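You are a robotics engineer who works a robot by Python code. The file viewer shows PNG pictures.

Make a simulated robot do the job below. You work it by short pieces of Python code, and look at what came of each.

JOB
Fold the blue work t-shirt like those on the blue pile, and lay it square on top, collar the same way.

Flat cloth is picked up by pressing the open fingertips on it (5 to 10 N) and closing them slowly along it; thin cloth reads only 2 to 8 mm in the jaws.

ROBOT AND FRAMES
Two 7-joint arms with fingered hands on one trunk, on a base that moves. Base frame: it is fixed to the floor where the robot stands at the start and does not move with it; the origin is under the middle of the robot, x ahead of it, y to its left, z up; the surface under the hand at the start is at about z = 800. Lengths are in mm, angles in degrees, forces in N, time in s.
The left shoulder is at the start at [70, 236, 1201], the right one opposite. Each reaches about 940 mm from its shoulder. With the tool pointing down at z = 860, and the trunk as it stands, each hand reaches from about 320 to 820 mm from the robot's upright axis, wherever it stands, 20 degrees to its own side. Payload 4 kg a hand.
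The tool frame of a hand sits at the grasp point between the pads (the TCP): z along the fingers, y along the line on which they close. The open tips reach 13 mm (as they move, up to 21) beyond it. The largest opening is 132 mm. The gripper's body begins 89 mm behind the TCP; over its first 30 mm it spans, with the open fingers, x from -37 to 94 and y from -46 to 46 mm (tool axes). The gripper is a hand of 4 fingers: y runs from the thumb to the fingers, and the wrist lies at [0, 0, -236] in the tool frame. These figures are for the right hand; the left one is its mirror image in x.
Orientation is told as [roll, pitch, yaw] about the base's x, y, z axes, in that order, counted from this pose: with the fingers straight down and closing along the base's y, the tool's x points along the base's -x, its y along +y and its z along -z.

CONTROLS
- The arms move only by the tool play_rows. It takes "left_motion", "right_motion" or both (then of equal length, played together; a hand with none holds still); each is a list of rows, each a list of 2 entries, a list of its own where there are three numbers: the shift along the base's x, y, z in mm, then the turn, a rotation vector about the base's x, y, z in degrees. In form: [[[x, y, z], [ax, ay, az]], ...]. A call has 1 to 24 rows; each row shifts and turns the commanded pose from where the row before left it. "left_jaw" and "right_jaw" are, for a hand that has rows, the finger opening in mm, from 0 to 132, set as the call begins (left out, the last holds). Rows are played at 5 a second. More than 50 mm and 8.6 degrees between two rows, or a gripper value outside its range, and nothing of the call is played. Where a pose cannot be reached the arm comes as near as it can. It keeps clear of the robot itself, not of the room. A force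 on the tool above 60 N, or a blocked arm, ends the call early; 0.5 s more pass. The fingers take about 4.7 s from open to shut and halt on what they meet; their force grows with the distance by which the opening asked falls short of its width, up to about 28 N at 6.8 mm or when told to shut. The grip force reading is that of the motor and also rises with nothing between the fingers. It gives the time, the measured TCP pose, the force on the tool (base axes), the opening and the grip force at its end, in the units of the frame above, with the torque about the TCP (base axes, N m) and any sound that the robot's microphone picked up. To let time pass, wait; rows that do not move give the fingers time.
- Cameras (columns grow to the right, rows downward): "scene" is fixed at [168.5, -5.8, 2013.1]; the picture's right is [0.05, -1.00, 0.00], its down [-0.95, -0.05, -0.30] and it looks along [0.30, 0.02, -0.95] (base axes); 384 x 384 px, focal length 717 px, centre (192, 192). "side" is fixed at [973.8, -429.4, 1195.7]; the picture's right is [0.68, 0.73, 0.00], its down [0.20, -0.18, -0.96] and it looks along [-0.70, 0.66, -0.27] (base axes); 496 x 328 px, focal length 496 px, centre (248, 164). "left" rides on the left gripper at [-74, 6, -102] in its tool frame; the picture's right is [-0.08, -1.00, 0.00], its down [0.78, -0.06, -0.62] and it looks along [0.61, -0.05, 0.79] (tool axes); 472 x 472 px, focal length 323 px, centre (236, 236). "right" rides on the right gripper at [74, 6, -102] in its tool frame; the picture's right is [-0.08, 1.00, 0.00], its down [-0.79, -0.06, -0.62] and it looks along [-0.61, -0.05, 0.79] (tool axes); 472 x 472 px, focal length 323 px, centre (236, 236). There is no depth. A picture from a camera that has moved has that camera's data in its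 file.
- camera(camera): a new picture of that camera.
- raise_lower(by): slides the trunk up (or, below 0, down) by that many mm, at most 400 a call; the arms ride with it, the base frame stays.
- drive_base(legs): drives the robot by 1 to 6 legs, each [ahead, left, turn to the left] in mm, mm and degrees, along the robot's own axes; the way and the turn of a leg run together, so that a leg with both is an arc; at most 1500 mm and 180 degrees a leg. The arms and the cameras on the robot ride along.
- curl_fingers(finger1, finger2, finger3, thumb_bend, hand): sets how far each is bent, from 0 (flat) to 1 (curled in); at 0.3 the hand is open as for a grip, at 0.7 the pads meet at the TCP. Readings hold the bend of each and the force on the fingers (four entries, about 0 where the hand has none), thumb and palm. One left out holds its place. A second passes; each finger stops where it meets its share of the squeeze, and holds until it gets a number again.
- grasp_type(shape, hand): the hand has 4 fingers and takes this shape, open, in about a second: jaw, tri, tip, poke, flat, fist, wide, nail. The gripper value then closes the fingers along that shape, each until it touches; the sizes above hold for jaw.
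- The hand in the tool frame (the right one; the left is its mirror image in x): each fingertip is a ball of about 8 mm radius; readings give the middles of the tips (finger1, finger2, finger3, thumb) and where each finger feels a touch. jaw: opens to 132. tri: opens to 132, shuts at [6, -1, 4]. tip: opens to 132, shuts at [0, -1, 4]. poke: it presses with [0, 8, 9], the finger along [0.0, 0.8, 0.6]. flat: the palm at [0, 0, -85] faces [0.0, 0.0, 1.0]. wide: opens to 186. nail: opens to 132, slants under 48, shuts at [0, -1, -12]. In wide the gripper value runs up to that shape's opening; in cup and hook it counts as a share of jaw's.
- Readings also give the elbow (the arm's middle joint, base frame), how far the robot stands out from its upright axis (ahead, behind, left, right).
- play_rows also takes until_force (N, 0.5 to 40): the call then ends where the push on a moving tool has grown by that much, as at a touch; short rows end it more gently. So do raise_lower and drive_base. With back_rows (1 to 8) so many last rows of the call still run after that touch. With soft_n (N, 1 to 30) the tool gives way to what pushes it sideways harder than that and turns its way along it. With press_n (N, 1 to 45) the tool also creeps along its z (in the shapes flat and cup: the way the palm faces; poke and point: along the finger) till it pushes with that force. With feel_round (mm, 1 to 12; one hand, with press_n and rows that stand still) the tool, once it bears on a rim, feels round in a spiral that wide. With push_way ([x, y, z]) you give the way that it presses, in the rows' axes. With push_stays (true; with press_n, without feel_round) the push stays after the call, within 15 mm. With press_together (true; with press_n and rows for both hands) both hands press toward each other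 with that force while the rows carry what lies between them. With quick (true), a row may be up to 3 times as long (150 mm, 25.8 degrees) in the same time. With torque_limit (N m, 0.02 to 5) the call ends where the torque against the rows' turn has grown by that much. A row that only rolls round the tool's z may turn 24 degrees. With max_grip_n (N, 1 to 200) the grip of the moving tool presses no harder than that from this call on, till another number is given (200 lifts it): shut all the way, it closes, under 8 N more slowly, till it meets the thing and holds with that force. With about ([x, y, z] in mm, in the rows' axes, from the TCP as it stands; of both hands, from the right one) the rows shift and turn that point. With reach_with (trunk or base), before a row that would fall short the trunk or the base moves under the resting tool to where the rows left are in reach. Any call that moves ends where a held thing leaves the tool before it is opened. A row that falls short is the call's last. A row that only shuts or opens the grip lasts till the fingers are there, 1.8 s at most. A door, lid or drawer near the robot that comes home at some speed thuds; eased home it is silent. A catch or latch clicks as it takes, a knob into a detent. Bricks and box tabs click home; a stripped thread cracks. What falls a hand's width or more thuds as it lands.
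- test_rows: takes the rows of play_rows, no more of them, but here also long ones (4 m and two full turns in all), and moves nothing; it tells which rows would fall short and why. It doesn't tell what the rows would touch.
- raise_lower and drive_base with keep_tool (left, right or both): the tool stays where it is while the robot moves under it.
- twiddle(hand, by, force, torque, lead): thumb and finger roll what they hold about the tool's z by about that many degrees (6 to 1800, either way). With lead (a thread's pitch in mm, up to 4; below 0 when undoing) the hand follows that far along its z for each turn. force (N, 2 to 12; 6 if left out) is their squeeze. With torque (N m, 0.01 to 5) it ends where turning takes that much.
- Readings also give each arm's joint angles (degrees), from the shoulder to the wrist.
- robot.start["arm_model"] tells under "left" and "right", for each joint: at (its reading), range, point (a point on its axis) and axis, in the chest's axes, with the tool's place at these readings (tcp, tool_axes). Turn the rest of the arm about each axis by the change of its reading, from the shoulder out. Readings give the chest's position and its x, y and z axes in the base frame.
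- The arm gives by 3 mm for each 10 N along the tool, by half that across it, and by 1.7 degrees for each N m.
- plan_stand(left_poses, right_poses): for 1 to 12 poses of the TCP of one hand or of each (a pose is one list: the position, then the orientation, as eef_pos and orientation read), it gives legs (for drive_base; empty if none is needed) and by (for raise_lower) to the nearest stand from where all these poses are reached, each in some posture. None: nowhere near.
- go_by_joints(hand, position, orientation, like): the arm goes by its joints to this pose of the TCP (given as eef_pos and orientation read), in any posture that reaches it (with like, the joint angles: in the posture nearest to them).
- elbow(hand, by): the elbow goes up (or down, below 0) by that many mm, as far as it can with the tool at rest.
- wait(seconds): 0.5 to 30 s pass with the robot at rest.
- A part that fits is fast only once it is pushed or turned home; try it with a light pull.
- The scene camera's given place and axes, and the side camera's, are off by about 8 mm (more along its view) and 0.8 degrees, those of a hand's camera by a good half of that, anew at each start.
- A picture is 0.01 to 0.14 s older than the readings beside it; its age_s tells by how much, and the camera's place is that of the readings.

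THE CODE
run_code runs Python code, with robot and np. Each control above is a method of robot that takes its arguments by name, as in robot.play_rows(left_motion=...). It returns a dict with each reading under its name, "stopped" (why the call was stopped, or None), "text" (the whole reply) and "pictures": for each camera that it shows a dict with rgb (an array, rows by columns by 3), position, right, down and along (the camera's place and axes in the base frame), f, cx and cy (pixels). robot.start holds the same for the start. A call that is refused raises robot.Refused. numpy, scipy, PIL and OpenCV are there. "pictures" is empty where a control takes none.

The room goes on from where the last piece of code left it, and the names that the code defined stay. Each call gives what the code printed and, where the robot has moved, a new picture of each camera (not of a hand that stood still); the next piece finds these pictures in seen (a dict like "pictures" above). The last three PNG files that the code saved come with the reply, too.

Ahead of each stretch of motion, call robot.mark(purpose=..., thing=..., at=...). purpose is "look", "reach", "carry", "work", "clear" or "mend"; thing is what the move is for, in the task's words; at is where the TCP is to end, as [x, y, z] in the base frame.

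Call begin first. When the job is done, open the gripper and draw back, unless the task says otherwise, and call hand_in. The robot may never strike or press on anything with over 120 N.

Request:
begin()

```text
The code runs in /workdir/runs/start0.
t: 0.0
left_eef_pos: [523.9, 196.2, 1110.7]
left_orientation: [0.3, 0.3, -0.1]
left_contact_force: [0.0, 0.0, 0.0]
left_moment: [0.0, 0.0, 0.0]
left_opening: 131.9
left_finger_force: 0.0
left_shape: jaw
left_bend: [0.3, 0.3, 0.3, 0.3]
left_finger forces: [0.0, 0.1, 0.1, 0.1, 0.0, 0.0]
left_fingertips: [[-23.2, 74.1, 4.8], [-0.2, 73.3, 5.4], [22.3, 74.0, 4.7], [-0.5, -76.2, 4.0]]
left_joint angles: [142.1, 27.4, -127.7, 99.1, -74.8, 42.6, -118.2]
left_elbow: [281.9, 374.1, 1441.0]
right_eef_pos: [563.8, -182.8, 1066.0]
right_orientation: [0.3, -0.1, -0.2]
right_contact_force: [0.0, 0.0, 0.0]
right_moment: [0.0, 0.0, 0.0]
right_opening: 131.9
right_finger_force: 0.1
right_shape: jaw
right_bend: [0.3, 0.3, 0.3, 0.3]
right_finger forces: [0.0, 0.0, 0.0, 0.1, 0.0, 0.1]
right_fingertips: [[22.9, 73.9, 5.0], [-0.6, 74.1, 5.0], [-23.0, 74.0, 4.4], [0.2, -75.0, 3.3]]
right_joint angles: [133.8, 24.6, -127.2, 92.6, -72.0, 38.2, 61.3]
right_elbow: [319.1, -356.9, 1413.0]
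trunk travel left (down, up): [-680.0, 260.0]
robot x, y, heading: [-0.8, 1.1, 0.1]
stands out: [620.0, 290.0, 460.0, 440.0]
chest position: [4.3, 0.1, 1200.5]
chest axes: [[1.0, 0.0, -0.0037], [0.0, 1.0, -0.0001], [0.0037, 0.0001, 1.0]]
at 0 s; pictures: scene, right, left, side
```

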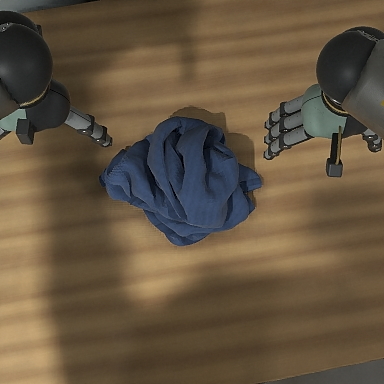

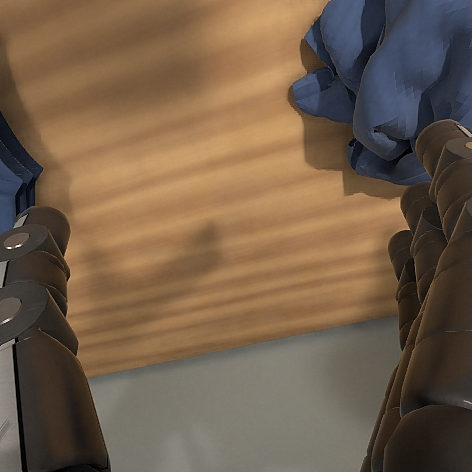

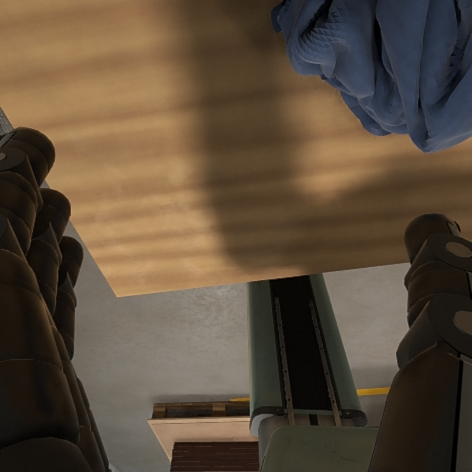

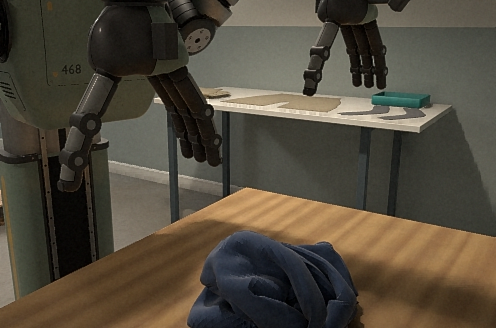

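```python
from PIL import Image
import json
print(robot.start.keys())
for k,v in robot.start['pictures'].items():
    print(k,{a:(b if a!='rgb' else b.shape) for a,b in v.items()})
print(robot.start['arm_model'])
def up(p,name,s=2.5,box=None):
    im=Image.fromarray(p['rgb'] if isinstance(p,dict) else p)
    if box: im=im.crop(box)
    im=im.resize((int(im.width*s),int(im.height*s)),Image.BICUBIC); im.save(name)
P=robot.start['pictures']
up(P['scene'],'a.png',3);up(P['right'],'b.png',2);up(P['side'],'c.png',2)
```

```text
dict_keys(['stopped', 'text', 't', 'left_eef_pos', 'left_orientation', 'left_contact_force', 'left_moment', 'left_opening', 'left_finger_force', 'left_shape', 'left_bend', 'left_finger forces', 'left_fingertips', 'left_joint angles', 'left_elbow', 'right_eef_pos', 'right_orientation', 'right_contact_force', 'right_moment', 'right_opening', 'right_finger_force', 'right_shape', 'right_bend', 'right_finger forces', 'right_fingertips', 'right_joint angles', 'right_elbow', 'trunk travel left (down, up)', 'robot x, y, heading', 'stands out', 'chest position', 'chest axes', 'pictures', 'arm_model'])
scene {'position': array([ 168.5,   -5.8, 2013.1]), 'right': array([ 0.0521, -0.9986,  0.    ]), 'down': array([-0.9524, -0.0497, -0.3009]), 'along': array([ 0.3005,  0.0157, -0.9537]), 'f': 716.6, 'cx': 192.0, 'cy': 192.0, 'age_s': 0.1, 'rgb': (384, 384, 3)}
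right {'position': array([ 489.9, -176.8, 1167.5]), 'right': array([0.081 , 0.9967, 0.0053]), 'down': array([ 0.7839, -0.0669,  0.6172]), 'along': array([ 0.6156, -0.0458, -0.7868]), 'f': 322.7, 'cx': 236.0, 'cy': 236.0, 'age_s': 0.024, 'rgb': (472, 472, 3)}
left {'position': array([ 597.5,  201. , 1211.9]), 'right': array([ 0.0747, -0.9972, -0.0049]), 'down': array([-0.7817, -0.0617,  0.6206]), 'along': array([-0.6191, -0.0426, -0.7842]), 'f': 322.7, 'cx': 236.0, 'cy': 236.0, 'age_s': 0.047, 'rgb': (472, 472, 3)}
side {'position': array([ 973.8, -429.4, 1195.7]), 'right': array([0.6822, 0.7312, 0.    ]), 'down': array([ 0.1977, -0.1844, -0.9628]), 'along': array([-0.704 ,  0.6568, -0.2704]), 'f': 496.3, 'cx': 248.0, 'cy': 164.0, 'age_s': 0.098, 'rgb': (328, 496, 3)}
{'left': {'at': [142.1, 27.45, -127.69, 99.13, -74.78, 42.59, -118.24], 'range': [[-66.0, 170.0], [-23.0, 147.0], [-147.0, 147.0], [2.0, 144.0], [-84.0, 84.0], [-115.0, 115.0], [-172.0, 172.0]], 'point': [[65.6, 162.1, 0.5], [65.6, 235.4, 0.5], [122.1, 283.4, 73.7], [276.2, 373.4, 241.8], [468.0, 169.5, 208.4], [514.9, 194.8, 150.8], [515.1, 195.1, 95.8]], 'axis': [[0.0, -1.0, -0.0001], [-0.7913, -0.0001, 0.6114], [-0.5425, -0.4609, -0.7023], [0.4539, 0.5427, -0.7067], [-0.6478, -0.3436, -0.6799], [-0.4712, 0.882, 0.0033], [-0.0023, -0.0049, 1.0]], 'slides': [False, False, False, False, False, False, False], 'tcp': [515.5, 196.0, -85.5], 'tool_axes': [[-1.0, 0.0022, -0.0023], [0.0022, 1.0, 0.0049], [0.0023, 0.0049, -1.0]]}, 'right': {'at': [133.79, 24.58, -127.17, 92.61, -72.03, 38.16, 61.34], 'range': [[-66.0, 170.0], [-23.0, 147.0], [-147.0, 147.0], [2.0, 144.0], [-84.0, 84.0], [-115.0, 115.0], [-172.0, 172.0]], 'point': [[65.6, -162.4, 0.5], [65.6, -235.6, 0.5], [133.7, -279.0, 66.3], [313.5, -357.4, 213.5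], [510.8, -161.3, 167.8], [553.8, -184.3, 106.3], [554.3, -184.0, 51.3]], 'axis': [[0.0, -1.0, -0.0001], [0.6946, 0.0001, -0.7194], [0.6542, -0.4161, 0.6316], [-0.3727, 0.5493, 0.7479], [0.6835, -0.3826, 0.6217], [0.4821, 0.8761, 0.0092], [0.0087, 0.0058, -0.9999]], 'slides': [False, False, False, False, False, False, False], 'tcp': [555.8, -183.0, -130.0], 'tool_axes': [[-1.0, 0.003, -0.0087], [0.0029, 1.0, 0.0058], [0.0087, 0.0058, -0.9999]]}}
at 0 s; pictures: a.png, b.png, c.png
```

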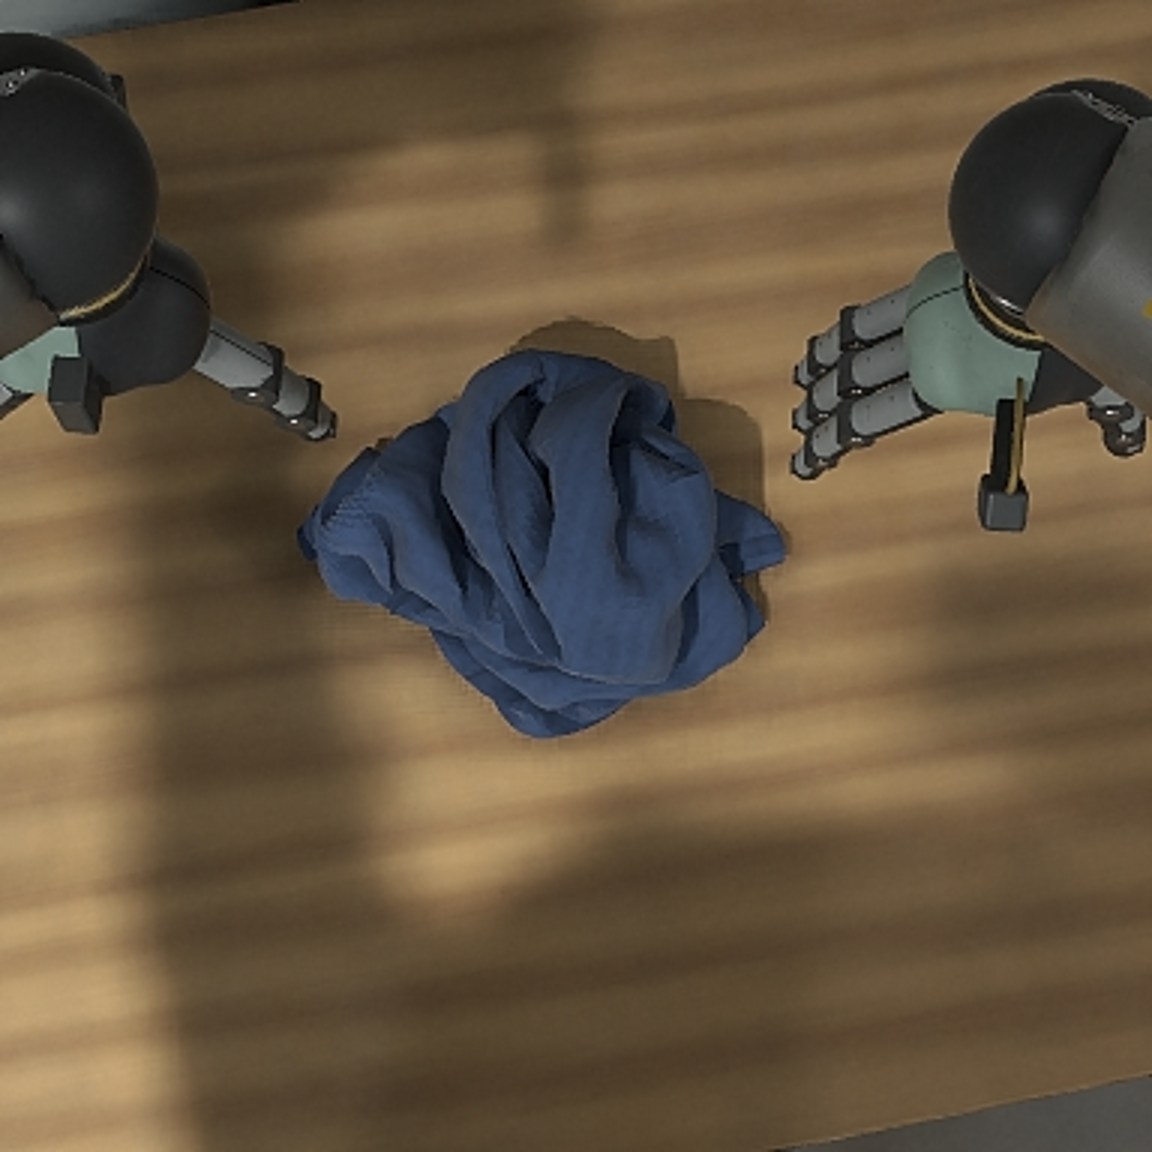

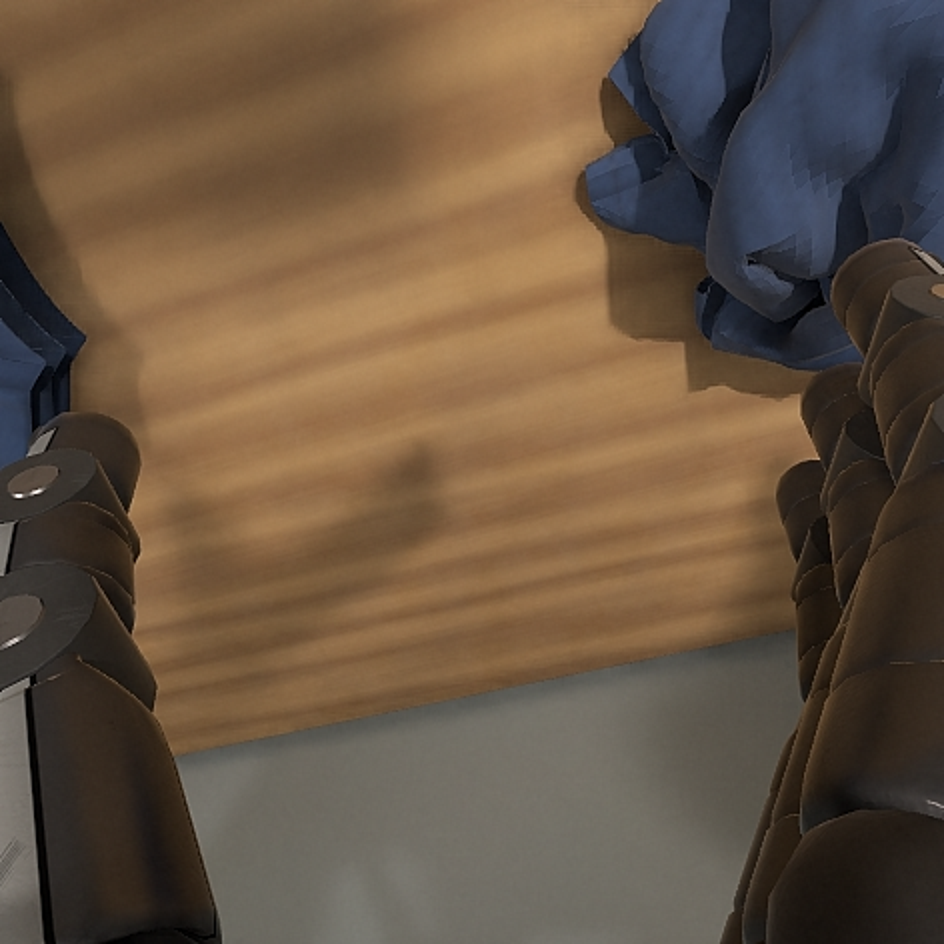

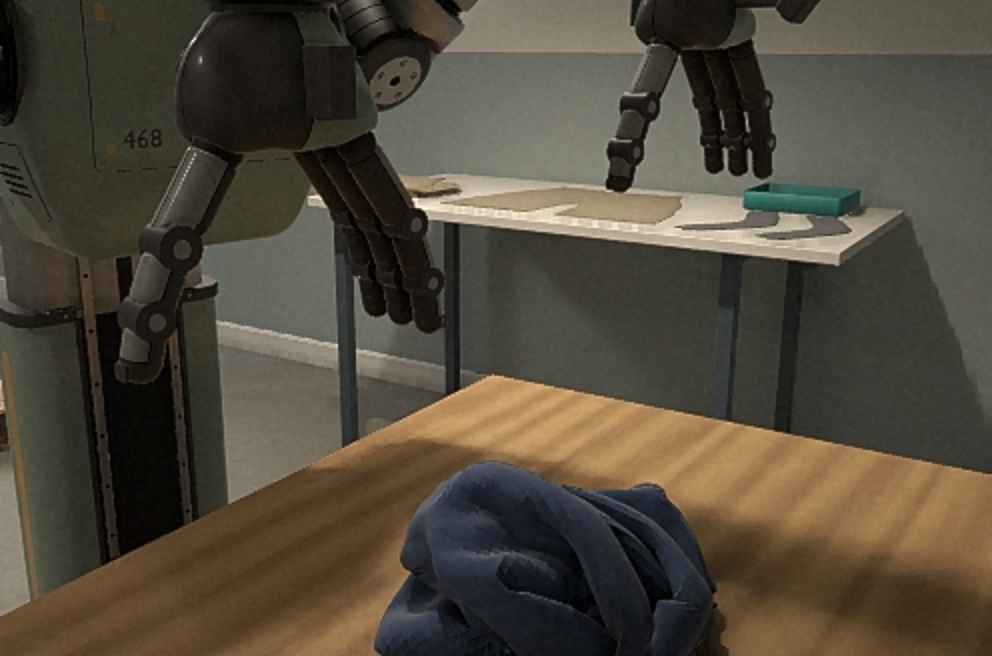

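```python
def ray(p,u,v):
    d=np.array(p['along'])+(u-p['cx'])/p['f']*np.array(p['right'])+(v-p['cy'])/p['f']*np.array(p['down'])
    return np.array(p['position'],float),d/np.linalg.norm(d)
def onz(p,u,v,z=800):
    o,d=ray(p,u,v); return o+d*(z-o[2])/d[2]
def proj(p,X):
    X=np.asarray(X,float)-p['position']; z=X@p['along']
    return np.stack([p['cx']+p['f']*(X@p['right'])/z,p['cy']+p['f']*(X@p['down'])/z],-1)
np.set_printoptions(precision=1,suppress=True)
S=P['scene']
for uv in [(0,0),(384,0),(0,384),(384,384),(192,192),(30,13),(100,0),(260,383),(383,358),(99,180),(262,182),(182,246),(180,117)]:
    print('scene',uv,onz(S,*uv))
for uv in [(88,377),(397,315),(42,168),(0,112),(35,205),(293,90),(355,170)]:
    print('right',uv,onz(P['right'],*uv))
for uv in [(118,297),(410,264),(0,110)]:
    print('left',uv,onz(P['left'],*uv))
for uv in [(246,188),(495,236),(0,308)]:
    print('side',uv,onz(P['side'],*uv))
```

```text
scene (0, 0) [921.2 406.3 800. ]
scene (384, 0) [ 960.  -337.2  800. ]
scene (0, 384) [205.3 310.8 800. ]
scene (384, 384) [ 238.  -316.8  800. ]
scene (192, 192) [550.7  14.2 800. ]
scene (30, 13) [895.7 344.7 800. ]
scene (100, 0) [931.3 212.7 800. ]
scene (260, 383) [ 229.  -114.1  800. ]
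scene (383, 358) [ 279.6 -316.3  800. ]
scene (99, 180) [564.5 181.1 800. ]
scene (262, 182) [ 575.9 -109.5  800. ]
scene (182, 246) [451.8  26.4 800. ]
scene (180, 117) [693.8  43.7 800. ]
right (88, 377) [1141.3 -553.2  800. ]
right (397, 315) [982.1  75.8 800. ]
right (42, 168) [ 650.4 -428.8  800. ]
right (0, 112) [ 581.1 -444.6  800. ]
right (35, 205) [ 701.8 -462.4  800. ]
right (293, 90) [ 584.9 -121.4  800. ]
right (355, 170) [685.6 -41.5 800. ]
left (118, 297) [105.7 393.2 800. ]
left (410, 264) [ 234.1 -128.1  800. ]
left (0, 110) [449.1 487.2 800. ]
side (246, 188) [103.4 375.8 800. ]
side (495, 236) [649.8 529.7 800. ]
side (0, 308) [ 263.  -258.2  800. ]
at 0 s; pictures: none, as the robot has not moved
```

```python
from scipy.spatial.transform import Rotation as Rot, Slerp
R0=np.diag([-1.,1,-1])
def RR(rpy): return Rot.from_euler('xyz',rpy,degrees=True)
def toolR(rpy): return RR(rpy).as_matrix()@R0
last=dict(robot.start)
def upd(r):
    global last
    for k,v in r.items():
        if k!='pictures': last[k]=v
    return r
def cur(h): return np.array(last[h+'_eef_pos'],float),RR(last[h+'_orientation'])
def brief(r=None):
    r=r or last
    print('t',r.get('t'),'stopped',r.get('stopped'))
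    for h in('left','right'):
        print(' ',h,r.get(h+'_eef_pos'),r.get(h+'_orientation'),'F',r.get(h+'_contact_force'),'open',r.get(h+'_opening'),'grip',r.get(h+'_finger_force'),'J',r.get(h+'_joint angles'))
def asrot(o): return o if isinstance(o,Rot) else RR(o)
def path(h,wps,n=None,step=40,astep=7,ease=True,start=None):
    """wps: list of (pos,ori or None). smooth path -> rows"""
    from scipy.interpolate import PchipInterpolator
    p0,r0=start or cur(h)
    ps=[np.array(p0,float)];rs=[asrot(r0)]
    for p,o in wps:
        ps.append(np.array(p,float) if p is not None else ps[-1]); rs.append(rs[-1] if o is None else asrot(o))
    c=[0]
    for i in range(1,len(ps)):
        c.append(c[-1]+max(np.linalg.norm(ps[i]-ps[i-1])/step,np.degrees((rs[i]*rs[i-1].inv()).magnitude())/astep,1e-3))
    c=np.array(c)
    if n is None: n=int(np.ceil(c[-1]))+(2 if ease else 0)
    n=max(n,1)
    w=np.ones(n)
    if ease and n>=4: w[0]=w[-1]=0.4; w[1]=w[-2]=0.8 if n>4 else 1
    s=np.concatenate([[0],np.cumsum(w)/w.sum()])*c[-1]; s[-1]=c[-1]
    pp=PchipInterpolator(c,np.array(ps))(s) if len(ps)>2 else np.array([ps[0]+(ps[1]-ps[0])*t/c[-1] for t in s])
    rr=Slerp(c,Rot.concatenate(rs))(np.clip(s,0,c[-1]))
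    return [[(pp[i+1]-pp[i]).tolist(),np.degrees((rr[i+1]*rr[i].inv()).as_rotvec()).tolist()] for i in range(n)]
def both(L=None,R=None,n=None,**kw):
    if n is None:
        n=max(len(path(h,w,**kw)) for h,w in(('left',L),('right',R)) if w)
    while True:
        d={}
        if L: d['left_motion']=path('left',L,n=n,**kw)
        if R: d['right_motion']=path('right',R,n=n,**kw)
        ok=all(np.linalg.norm(a)<=49.5 and np.linalg.norm(b)<=8.5 for m in d.values() for a,b in m)
        if ok or kw.get('step',40)>50: return d
        n+=1
def test(d):
    n=len(next(iter(d.values())))
    if n>24:
        k=int(np.ceil(n/24)); e={}
        for key,m in d.items():
            e[key]=[]
            for i in range(0,n,k):
                q=Rot.identity()
                for a,b in m[i:i+k]: q=Rot.from_rotvec(b,degrees=True)*q
                e[key].append([np.sum([a for a,b in m[i:i+k]],0).tolist(),q.as_rotvec(degrees=True).tolist()])
        d=e
    r=robot.test_rows(**d); print(r['text']); return r
def play(d,**kw):
    n=len(next(iter(d.values())))
    for i in range(0,n,24):
        r=upd(robot.play_rows(**{k:v[i:i+24] for k,v in d.items()},**kw))
        if r['stopped']: break
    brief(r); return r
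d=both(R=[([500,-540,1180],[0,0,0])])
test(d)
```

```text
right hand would fall short: row 8, 9, 10, 11, 12 (row 8: joint 3, 5 at its end (1 is at the shoulder); short by 32.0 mm and 0.0 degrees; another posture of the arm reaches the last pose; with reach_with the robot looks for a place from which the rows are in reach)
right fingertips at the last pose, as now bent (base frame): [[476.0, -466.0, 1176.0], [499.0, -466.0, 1176.0], [522.0, -466.0, 1176.0], [499.0, -615.0, 1177.0]]
at 0 s; pictures: scene, side
```

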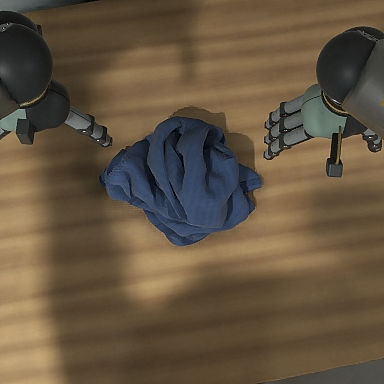

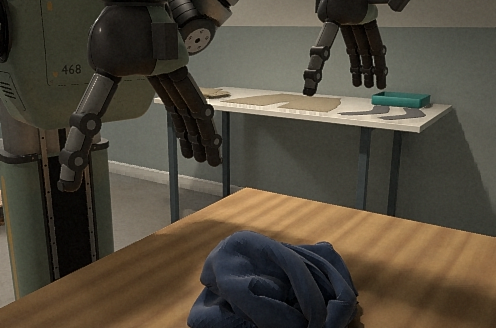

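```python
for p,o in [([500,-520,1110],[0,0,-15]),([520,-450,1120],[0,0,-25]),([480,-540,1100],[0,0,0]),([520,-480,1150],[0,0,-20])]:
    print(p,o); test(both(R=[(p,o)]))
```

```text
[500, -520, 1110] [0, 0, -15]
right hand would fall short: row 8, 9, 10, 11 (row 8: joint 3, 5 at its end (1 is at the shoulder); short by 6.0 mm and 0.0 degrees; another posture of the arm reaches the last pose; with reach_with the robot looks for a place from which the rows are in reach)
right fingertips at the last pose, as now bent (base frame): [[496.0, -443.0, 1106.0], [518.0, -449.0, 1106.0], [540.0, -455.0, 1106.0], [479.0, -593.0, 1107.0]]
[520, -450, 1120] [0, 0, -25]
right hand would fall short: row 8, 9 (row 8: joint 3, 5 at its end (1 is at the shoulder); short by 12.0 mm and 1.0 degrees; another posture of the arm reaches the last pose; with reach_with the robot looks for a place from which the rows are in reach)
right fingertips at the last pose, as now bent (base frame): [[529.0, -373.0, 1116.0], [550.0, -383.0, 1116.0], [571.0, -393.0, 1116.0], [487.0, -518.0, 1117.0]]
[480, -540, 1100] [0, 0, 0]
right hand would fall short: row 9, 10, 11, 12 (row 9: joint 3, 5 at its end (1 is at the shoulder); short by 29.0 mm and 0.0 degrees; another posture of the arm reaches the last pose; with reach_with the robot looks for a place from which the rows are in reach)
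right fingertips at the last pose, as now bent (base frame): [[455.0, -466.0, 1096.0], [478.0, -466.0, 1096.0], [501.0, -466.0, 1096.0], [479.0, -615.0, 1097.0]]
[520, -480, 1150] [0, 0, -20]
right hand would fall short: row 8, 9, 10 (row 8: joint 3, 5 at its end (1 is at the shoulder); short by 31.0 mm and 2.0 degrees; another posture of the arm reaches the last pose; with reach_with the robot looks for a place from which the rows are in reach)
right fingertips at the last pose, as now bent (base frame): [[522.0, -403.0, 1146.0], [544.0, -411.0, 1146.0], [566.0, -419.0, 1146.0], [493.0, -551.0, 1147.0]]
at 0 s; pictures: scene, side
```

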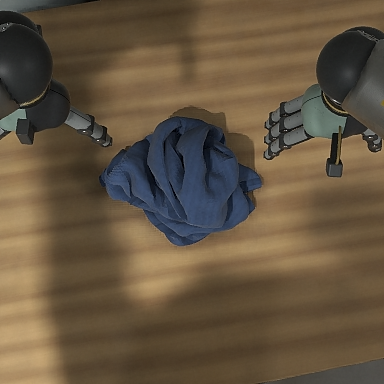

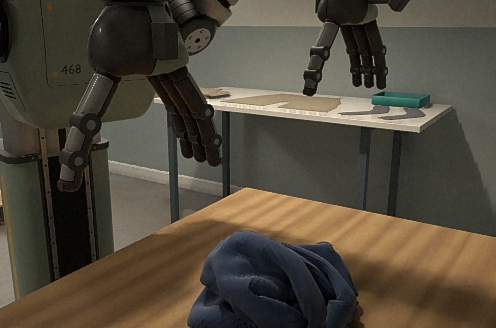

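```python
from scipy.optimize import least_squares
AM=robot.start['arm_model']
def fk(h,q,chest=None,axes=None):
    m=AM[h]; R=np.eye(3); t=np.zeros(3); pts=[]
    for i in range(7):
        a=np.array(m['axis'][i]); a=a/np.linalg.norm(a); p=np.array(m['point'][i])
        pts.append(R@p+t)
        Ri=Rot.from_rotvec(a*np.radians(q[i]-m['at'][i])).as_matrix()
        t=t+R@(p-Ri@p); R=R@Ri
    pos=R@np.array(m['tcp'])+t; T=R@np.array(m['tool_axes']).T
    c=np.array(last['chest position'] if chest is None else chest); A=np.array(last['chest axes'] if axes is None else axes).T
    return c+A@pos,A@T,[c+A@p for p in pts]
for h in('left','right'):
    p,T,pts=fk(h,last[h+'_joint angles']); print(p,last[h+'_eef_pos'],pts[3],last[h+'_elbow']); print(T.round(3).tolist())
def ik(h,pos,o,q0=None,chest=None,margin=3,axes=None):
    T0=asrot(o).as_matrix()@R0
    rg=np.array(AM[h]['range']); lo=rg[:,0]+margin; hi=rg[:,1]-margin
    q0=np.clip(np.array(last[h+'_joint angles'] if q0 is None else q0,float),lo+.01,hi-.01)
    def f(q):
        p,T,_=fk(h,q,chest,axes)
        return np.concatenate([p-pos,Rot.from_matrix(T@T0.T).as_rotvec()*300,(q-q0)*0.02])
    s=least_squares(f,q0,bounds=(lo,hi),max_nfev=60)
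    return s.x,np.linalg.norm(s.fun[:6])
for p,o in [([500,-520,1110],[0,0,-15]),([560,-520,1100],[0,0,0]),([560,-450,1100],[-15,0,0]),([550,-420,1120],[-20,0,0]),([520,-450,1100],[-15,-10,0])]:
    print(p,o,ik('right',np.array(p),o))
```

```text
[ 519.5  196.  1113.1] [523.9, 196.2, 1110.7] [ 281.5  373.2 1441.3] [281.9, 374.1, 1441.0]
[[-1.0, 0.001, -0.001], [0.001, 1.0, 0.005], [0.001, 0.005, -1.0]]
[ 559.6 -183.  1068.5] [563.8, -182.8, 1066.0] [ 318.5 -357.4 1412.9] [319.1, -356.9, 1413.0]
[[-1.0, 0.003, 0.005], [0.003, 1.0, 0.006], [-0.005, 0.006, -1.0]]
[500, -520, 1110] [0, 0, -15] (array([ 146.1,   55.7, -144. ,   84.4,  -81. ,   26.8,   33.6]), np.float64(72.14003582865173))
[560, -520, 1100] [0, 0, 0] (array([ 139.4,   48.4, -144. ,   72.2,  -81. ,   31.5,   13. ]), np.float64(41.57537244278978))
[560, -450, 1100] [-15, 0, 0] (array([ 141.7,   39. , -144. ,   87. ,  -81. ,   24.4,   31. ]), np.float64(30.828619180613412))
[550, -420, 1120] [-20, 0, 0] (array([ 145. ,   34.5, -144. ,   93.7,  -81. ,   24.4,   38.6]), np.float64(39.141211980883334))
[520, -450, 1100] [-15, -10, 0] (array([ 151.3,   48.6, -144. ,  103.2,  -81. ,   16.2,   39.9]), np.float64(15.773596353940416))
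at 0 s; pictures: none, as the robot has not moved
```

```python
import time
rng=np.random.default_rng(0)
def sols(h,p,o,chest=None,N=14):
    rg=np.array(AM[h]['range']); out=[]
    for i in range(N):
        q,e=ik(h,np.array(p,float),o,q0=rng.uniform(rg[:,0],rg[:,1]),chest=chest)
        if e<2: out.append(q)
    return out
t0=time.time()
for p,o in [([500,-520,1110],[0,0,0]),([500,-200,810],[0,0,0]),([500,-200,1300],[0,-45,0])]:
    print(p,o)
    for q in sols('right',p,o): print('  ',q.round(0),fk('right',q)[2][3].round(0))
print(time.time()-t0)
```

```text
[500, -520, 1110] [0, 0, 0]
   [-24. 139.  10.  83. -73.  47.  15.] [ 205. -458. 1433.]
   [-22. 144.   2.  85. -63.  51.  20.] [ 203. -439. 1451.]
   [-22. 144.   2.  85. -63.  51.  20.] [ 203. -439. 1451.]
   [130.   1. 107.  80.  81.  42. 101.] [ 342. -270. 1416.]
[500, -200, 810] [0, 0, 0]
   [ 116.   25. -144.  108.  -44.   11.   76.] [ 372. -367. 1317.]
   [  88.   40. -102.  103.  -78.   -4.   63.] [ 356. -434. 1187.]
[500, -200, 1300] [0, -45, 0]
   [-19. 136.  73. 122. -81.  16.  77.] [ 167. -454. 1455.]
   [ -9. 139.  60. 123. -71.  19.  78.] [ 131. -443. 1475.]
   [ 161.   44. -107.  122.  -81.   16.   77.] [ 167. -454. 1455.]
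   [ -0. 144.  48. 124. -60.  22.  80.] [  92. -421. 1495.]
   [ 161.   44. -107.  122.  -81.   16.   77.] [ 167. -454. 1454.]
   [ -0. 144.  48. 124. -60.  22.  80.] [  92. -421. 1495.]
   [ 161.   44. -107.  122.  -81.   16.   77.] [ 167. -454. 1455.]
2.179100751876831
at 0 s; pictures: none, as the robot has not moved
```

```python
def reachmap(h,z,o,dz,xs=range(250,901,100),ys=range(300,-801,-100)):
    ch=np.array(last['chest position'])+[0,0,dz]
    print(h,'z',z,'o',o,'dz',dz,' y:',list(ys))
    for x in xs:
        s=''
        for y in ys:
            q,e=ik(h,np.array([x,y,z],float),o,q0=[115,30,-125,95,-60,10,60 if h=='right' else -118],chest=ch)
            s+=' %4s'%('.' if e<2 else int(e))
        print('%4d'%x,s)
t0=time.time()
reachmap('right',805,[0,0,0],0);reachmap('right',805,[0,0,0],120)
reachmap('right',1100,[0,0,0],120)
print(time.time()-t0)
```

```text
right z 805 o [0, 0, 0] dz 0  y: [300, 200, 100, 0, -100, -200, -300, -400, -500, -600, -700, -800]
 250    86   25    .    .   10   38   33    .    .    .    .    .
 350    74    7    .    .    .    .    .    .    .    .    .    .
 450    78   11    .    .    .    .    .    .    .    .    .   16
 550    99   36    .    .    .    .    .    .    .    .   10   59
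 650   134   78   26    .    .    .    .    .    .   22   62  108
 750   179  126   78   48   29   21   22   33   54   83  120  164
 850   232  181  142  116   99   91   92  102  121  148  183  225
right z 805 o [0, 0, 0] dz 120  y: [300, 200, 100, 0, -100, -200, -300, -400, -500, -600, -700, -800]
 250    70   14    .    .    .    .    .    .    .    .    .    .
 350    70    5    .    .    .    .    .    .    .    .    .    .
 450    83   18    .    .    .    .    .    .    .    .    .   25
 550   107   46    .    .    .    .    .    .    .    .   22   73
 650   143   82   45    5    .    .    .    .    6   37   78  126
 750   189  146  100   70   50   41   41   51   71  101  139  184
 850   253  203  165  139  121  112  112  122  141  169  204  248
right z 1100 o [0, 0, 0] dz 120  y: [300, 200, 100, 0, -100, -200, -300, -400, -500, -600, -700, -800]
 250    80   13    .    .   49   82   75   97  172    .    .    .
 350    69    .    .    .    .    4    .   44  102  116   95   54
 450    75    8    .    .    .    .    .    .   27   42   33   35
 550    96   34    .    .    .    .    .    .    .    .   23   70
 650   129   73   21    .    .    .    .    .    .   31   70  115
 750   171  117   71   45   29   23   26   38   58   87  123  165
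 850   220  170  133  110   95   89   92  102  121  148  181  221
12.8042151927948
at 0 s; pictures: none, as the robot has not moved
```

```python
for p,o in [([590,-460,1100],[0,0,-65]),([600,-450,1130],[0,0,-70])]:
    print(p,o); test(both(R=[(p,o)]))
```

```text
[590, -460, 1100] [0, 0, -65]
right hand would fall short: row 12 (row 12: joint 3, 5 at its end (1 is at the shoulder); short by 8.0 mm and 2.0 degrees; another posture of the arm reaches the last pose; with reach_with the robot looks for a place from which the rows are in reach)
right fingertips at the last pose, as now bent (base frame): [[646.0, -408.0, 1096.0], [655.0, -429.0, 1096.0], [665.0, -450.0, 1096.0], [521.0, -492.0, 1097.0]]
[600, -450, 1130] [0, 0, -70]
right hand would fall short: row 10, 11 (row 10: joint 3, 5 at its end (1 is at the shoulder); short by 7.0 mm and 1.0 degrees; another posture of the arm reaches the last pose; with reach_with the robot looks for a place from which the rows are in reach)
right fingertips at the last pose, as now bent (base frame): [[660.0, -403.0, 1126.0], [668.0, -425.0, 1126.0], [676.0, -447.0, 1126.0], [528.0, -476.0, 1127.0]]
at 0 s; pictures: scene, side
```

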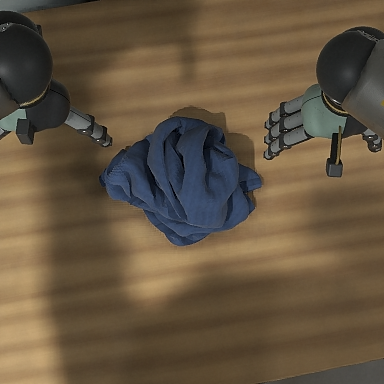

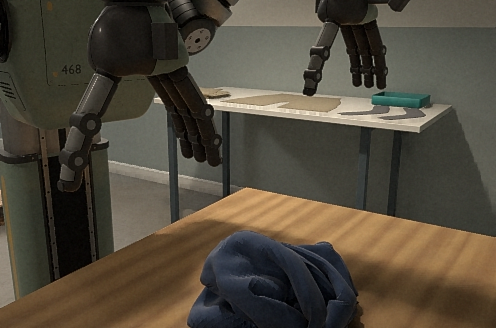

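```python
robot.mark(purpose='look',thing='blue pile',at=[590,-450,1190])
r=upd(robot.raise_lower(by=130)); brief(r)
d=both(R=[([590,-450,1190],[0,0,-65])])
r=test(d)
if 'short' not in r['text']:
    r=play(d)
    pile1=r['pictures'].get('right')
    print(r['pictures'].keys())
```

```text
t 2.1 stopped None
  left [524.4, 196.8, 1240.4] [0.3, 0.4, -0.1] F [-0.3, -0.2, 0.2] open 131.9 grip 0.2 J [142.2, 27.5, -127.8, 99.1, -74.8, 42.7, -118.3]
  right [564.2, -182.8, 1195.1] [0.3, 0.0, -0.2] F [-0.1, -0.3, -0.3] open 131.9 grip 0.1 J [133.7, 24.6, -127.1, 92.6, -72.2, 38.1, 61.4]
every row is in reach
right fingertips at the last pose, as now bent (base frame): [[646.0, -398.0, 1187.0], [655.0, -419.0, 1187.0], [665.0, -440.0, 1187.0], [521.0, -482.0, 1188.0]]
t 5.7 stopped None
  left [523.8, 195.5, 1241.2] [0.3, 0.3, -0.1] F [-0.1, -0.2, 0.1] open 131.9 grip 0.0 J [142.2, 27.5, -127.8, 99.1, -74.8, 42.7, -118.3]
  right [588.7, -449.9, 1191.6] [-0.1, 0.1, -64.8] F [-0.4, -0.3, 0.0] open 131.9 grip 0.0 J [132.3, 40.3, -140.0, 69.1, -84.0, 35.6, 81.5]
dict_keys([])
at 6 s; pictures: scene, right, left, side
```

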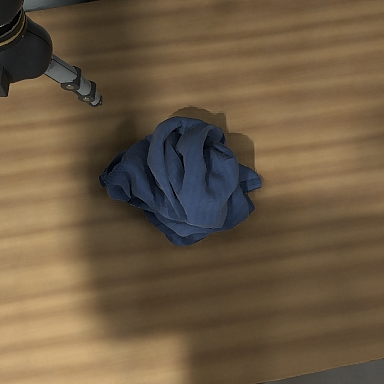

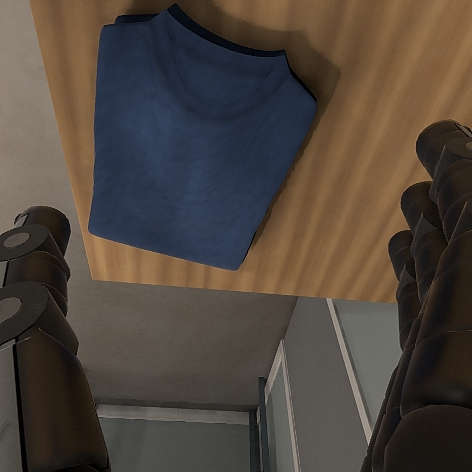

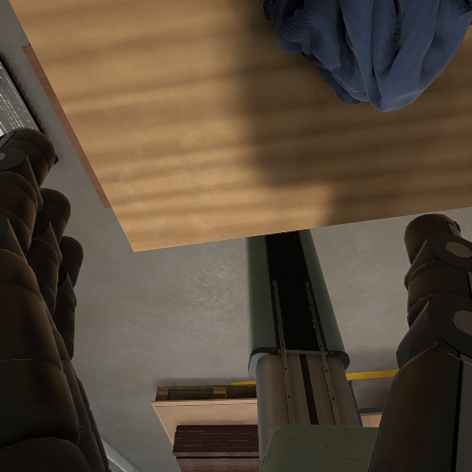

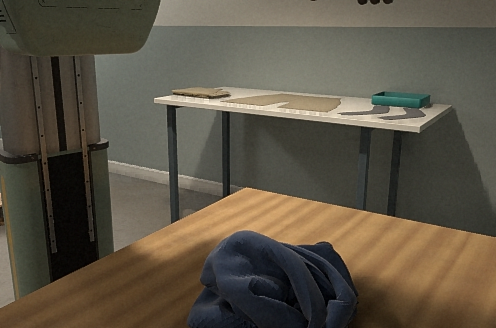

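```python
import cv2
pile1=seen['right']
def ortho(p,z,x0,x1,y0,y1,s=1.5,gain=1.0,grid=50,name=None,marks=None):
    # up=+x, left=+y
    xs=np.arange(x1,x0,-1/s); ys=np.arange(y1,y0,-1/s)
    X,Y=np.meshgrid(xs,ys,indexing='ij'); W=np.stack([X,Y,np.full_like(X,z)],-1)
    uv=proj(p,W).astype(np.float32)
    behind=((W-p['position'])@p['along'])<=0
    uv[behind]=-100
    im=cv2.remap(p['rgb'],uv[...,0]-0.5,uv[...,1]-0.5,cv2.INTER_CUBIC)
    im=np.clip(im.astype(float)*gain,0,255).astype(np.uint8).copy()
    if grid:
        for x in range(int(np.ceil(x0/grid))*grid,int(x1)+1,grid):
            r_=int((x1-x)*s); cv2.putText(im,str(x),(2,r_+4),0,0.4,(255,255,0),1)
            for y in range(int(np.ceil(y0/grid))*grid,int(y1)+1,grid):
                c=int((y1-y)*s); cv2.circle(im,(c,r_),1 if (x%100 or y%100) else 2,(255,255,0),-1)
        for y in range(int(np.ceil(y0/grid))*grid,int(y1)+1,grid):
            c=int((y1-y)*s); cv2.putText(im,str(y),(c-14,12),0,0.4,(255,255,0),1)
    for m in marks or []:
        cv2.drawMarker(im,(int((y1-m[1])*s),int((x1-m[0])*s)),(255,0,0),cv2.MARKER_CROSS,12,1)
    if name: Image.fromarray(im).save(name)
    return im
def enh(p,name,s=2.5,box=None,gain=1.8,ticks=True):
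    a=np.clip(p['rgb'].astype(float)*gain,0,255).astype(np.uint8)
    box=box or (0,0,a.shape[1],a.shape[0])
    a=cv2.resize(a[box[1]:box[3],box[0]:box[2]],None,fx=s,fy=s,interpolation=cv2.INTER_CUBIC)
    if ticks:
        for u in range((box[0]+19)//20*20,box[2],20):
            c=int((u-box[0])*s); cv2.line(a,(c,0),(c,6),(255,255,0),1); cv2.putText(a,str(u),(c-10,17),0,0.35,(255,255,0),1)
        for v in range((box[1]+19)//20*20,box[3],20):
            c=int((v-box[1])*s); cv2.line(a,(0,c),(6,c),(255,255,0),1); cv2.putText(a,str(v),(8,c+4),0,0.35,(255,255,0),1)
    Image.fromarray(a).save(name)
ortho(pile1,840,300,800,-900,-350,s=2,gain=1.8,name='a.png')
enh(pile1,'b.png',3.5,(60,0,360,290),2.0)
enh(P['right'],'c.png',5,(0,80,110,260),2.0)
```

```text
at 6 s; pictures: a.png, b.png, c.png
```

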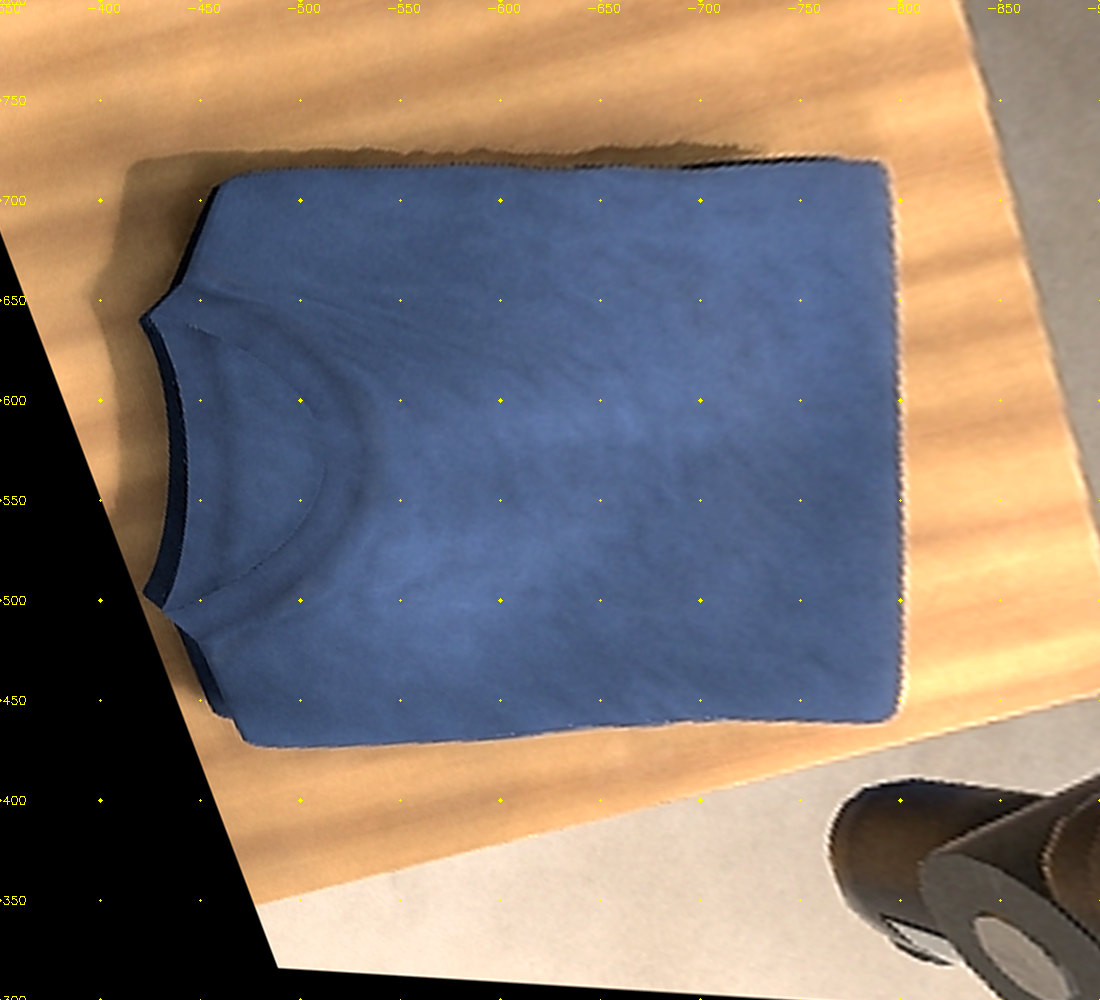

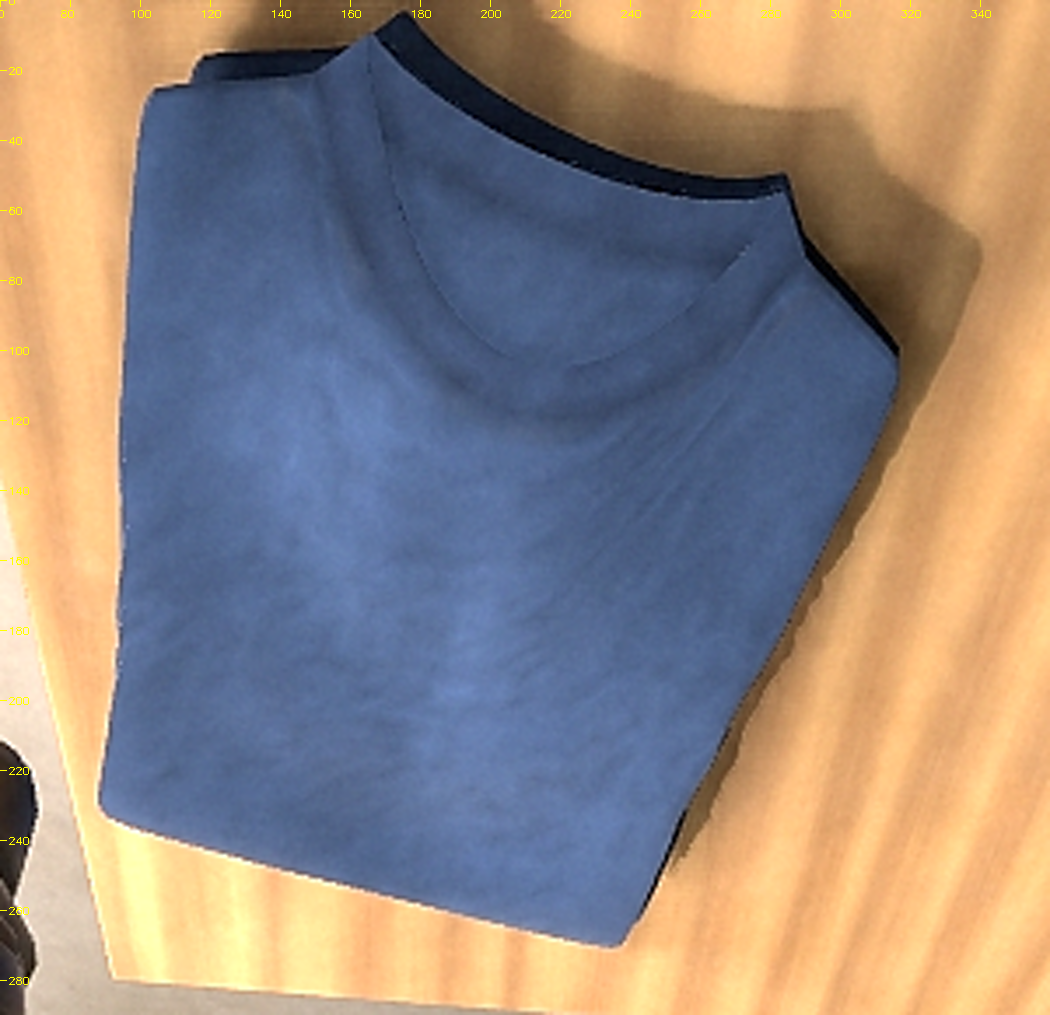

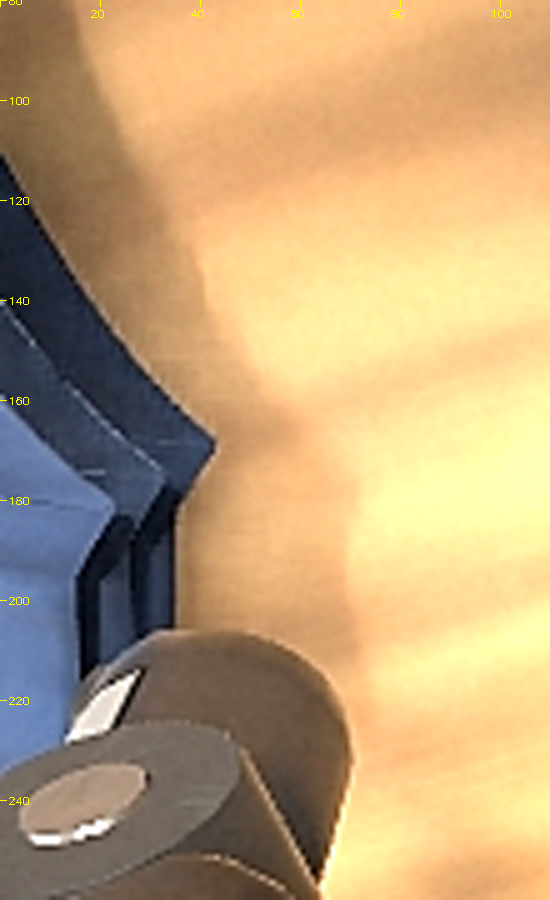

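```python
def tri(*obs):
    A=np.zeros((3,3));b=np.zeros(3);rs=[]
    for p,u,v in obs:
        o,d=ray(p,u,v);M=np.eye(3)-np.outer(d,d);A+=M;b+=M@o;rs.append((o,M))
    X=np.linalg.solve(A,b); return X,[round(float(np.linalg.norm(M@(X-o))),1) for o,M in rs]
print('pile collar tip',tri((P['right'],23,181.5),(pile1,283,56)))
print('table corner',tri((P['left'],118,297),(seen['left'],134,252),(P['side'],246,188)))
enh(P['left'],'a.png',5,(260,0,472,170),2.2)
enh(P['right'],'b.png',5,(280,0,472,200),2.0)
enh(seen['scene'],'c.png',6,(90,100,275,255),2.0)
```

```text
pile collar tip (array([ 641.6, -424.4,  848.3]), [1.7, 1.7])
table corner (array([ 87.9, 398.4, 787.3]), [2.1, 5.0, 7.1])
at 6 s; pictures: a.png, b.png, c.png
```

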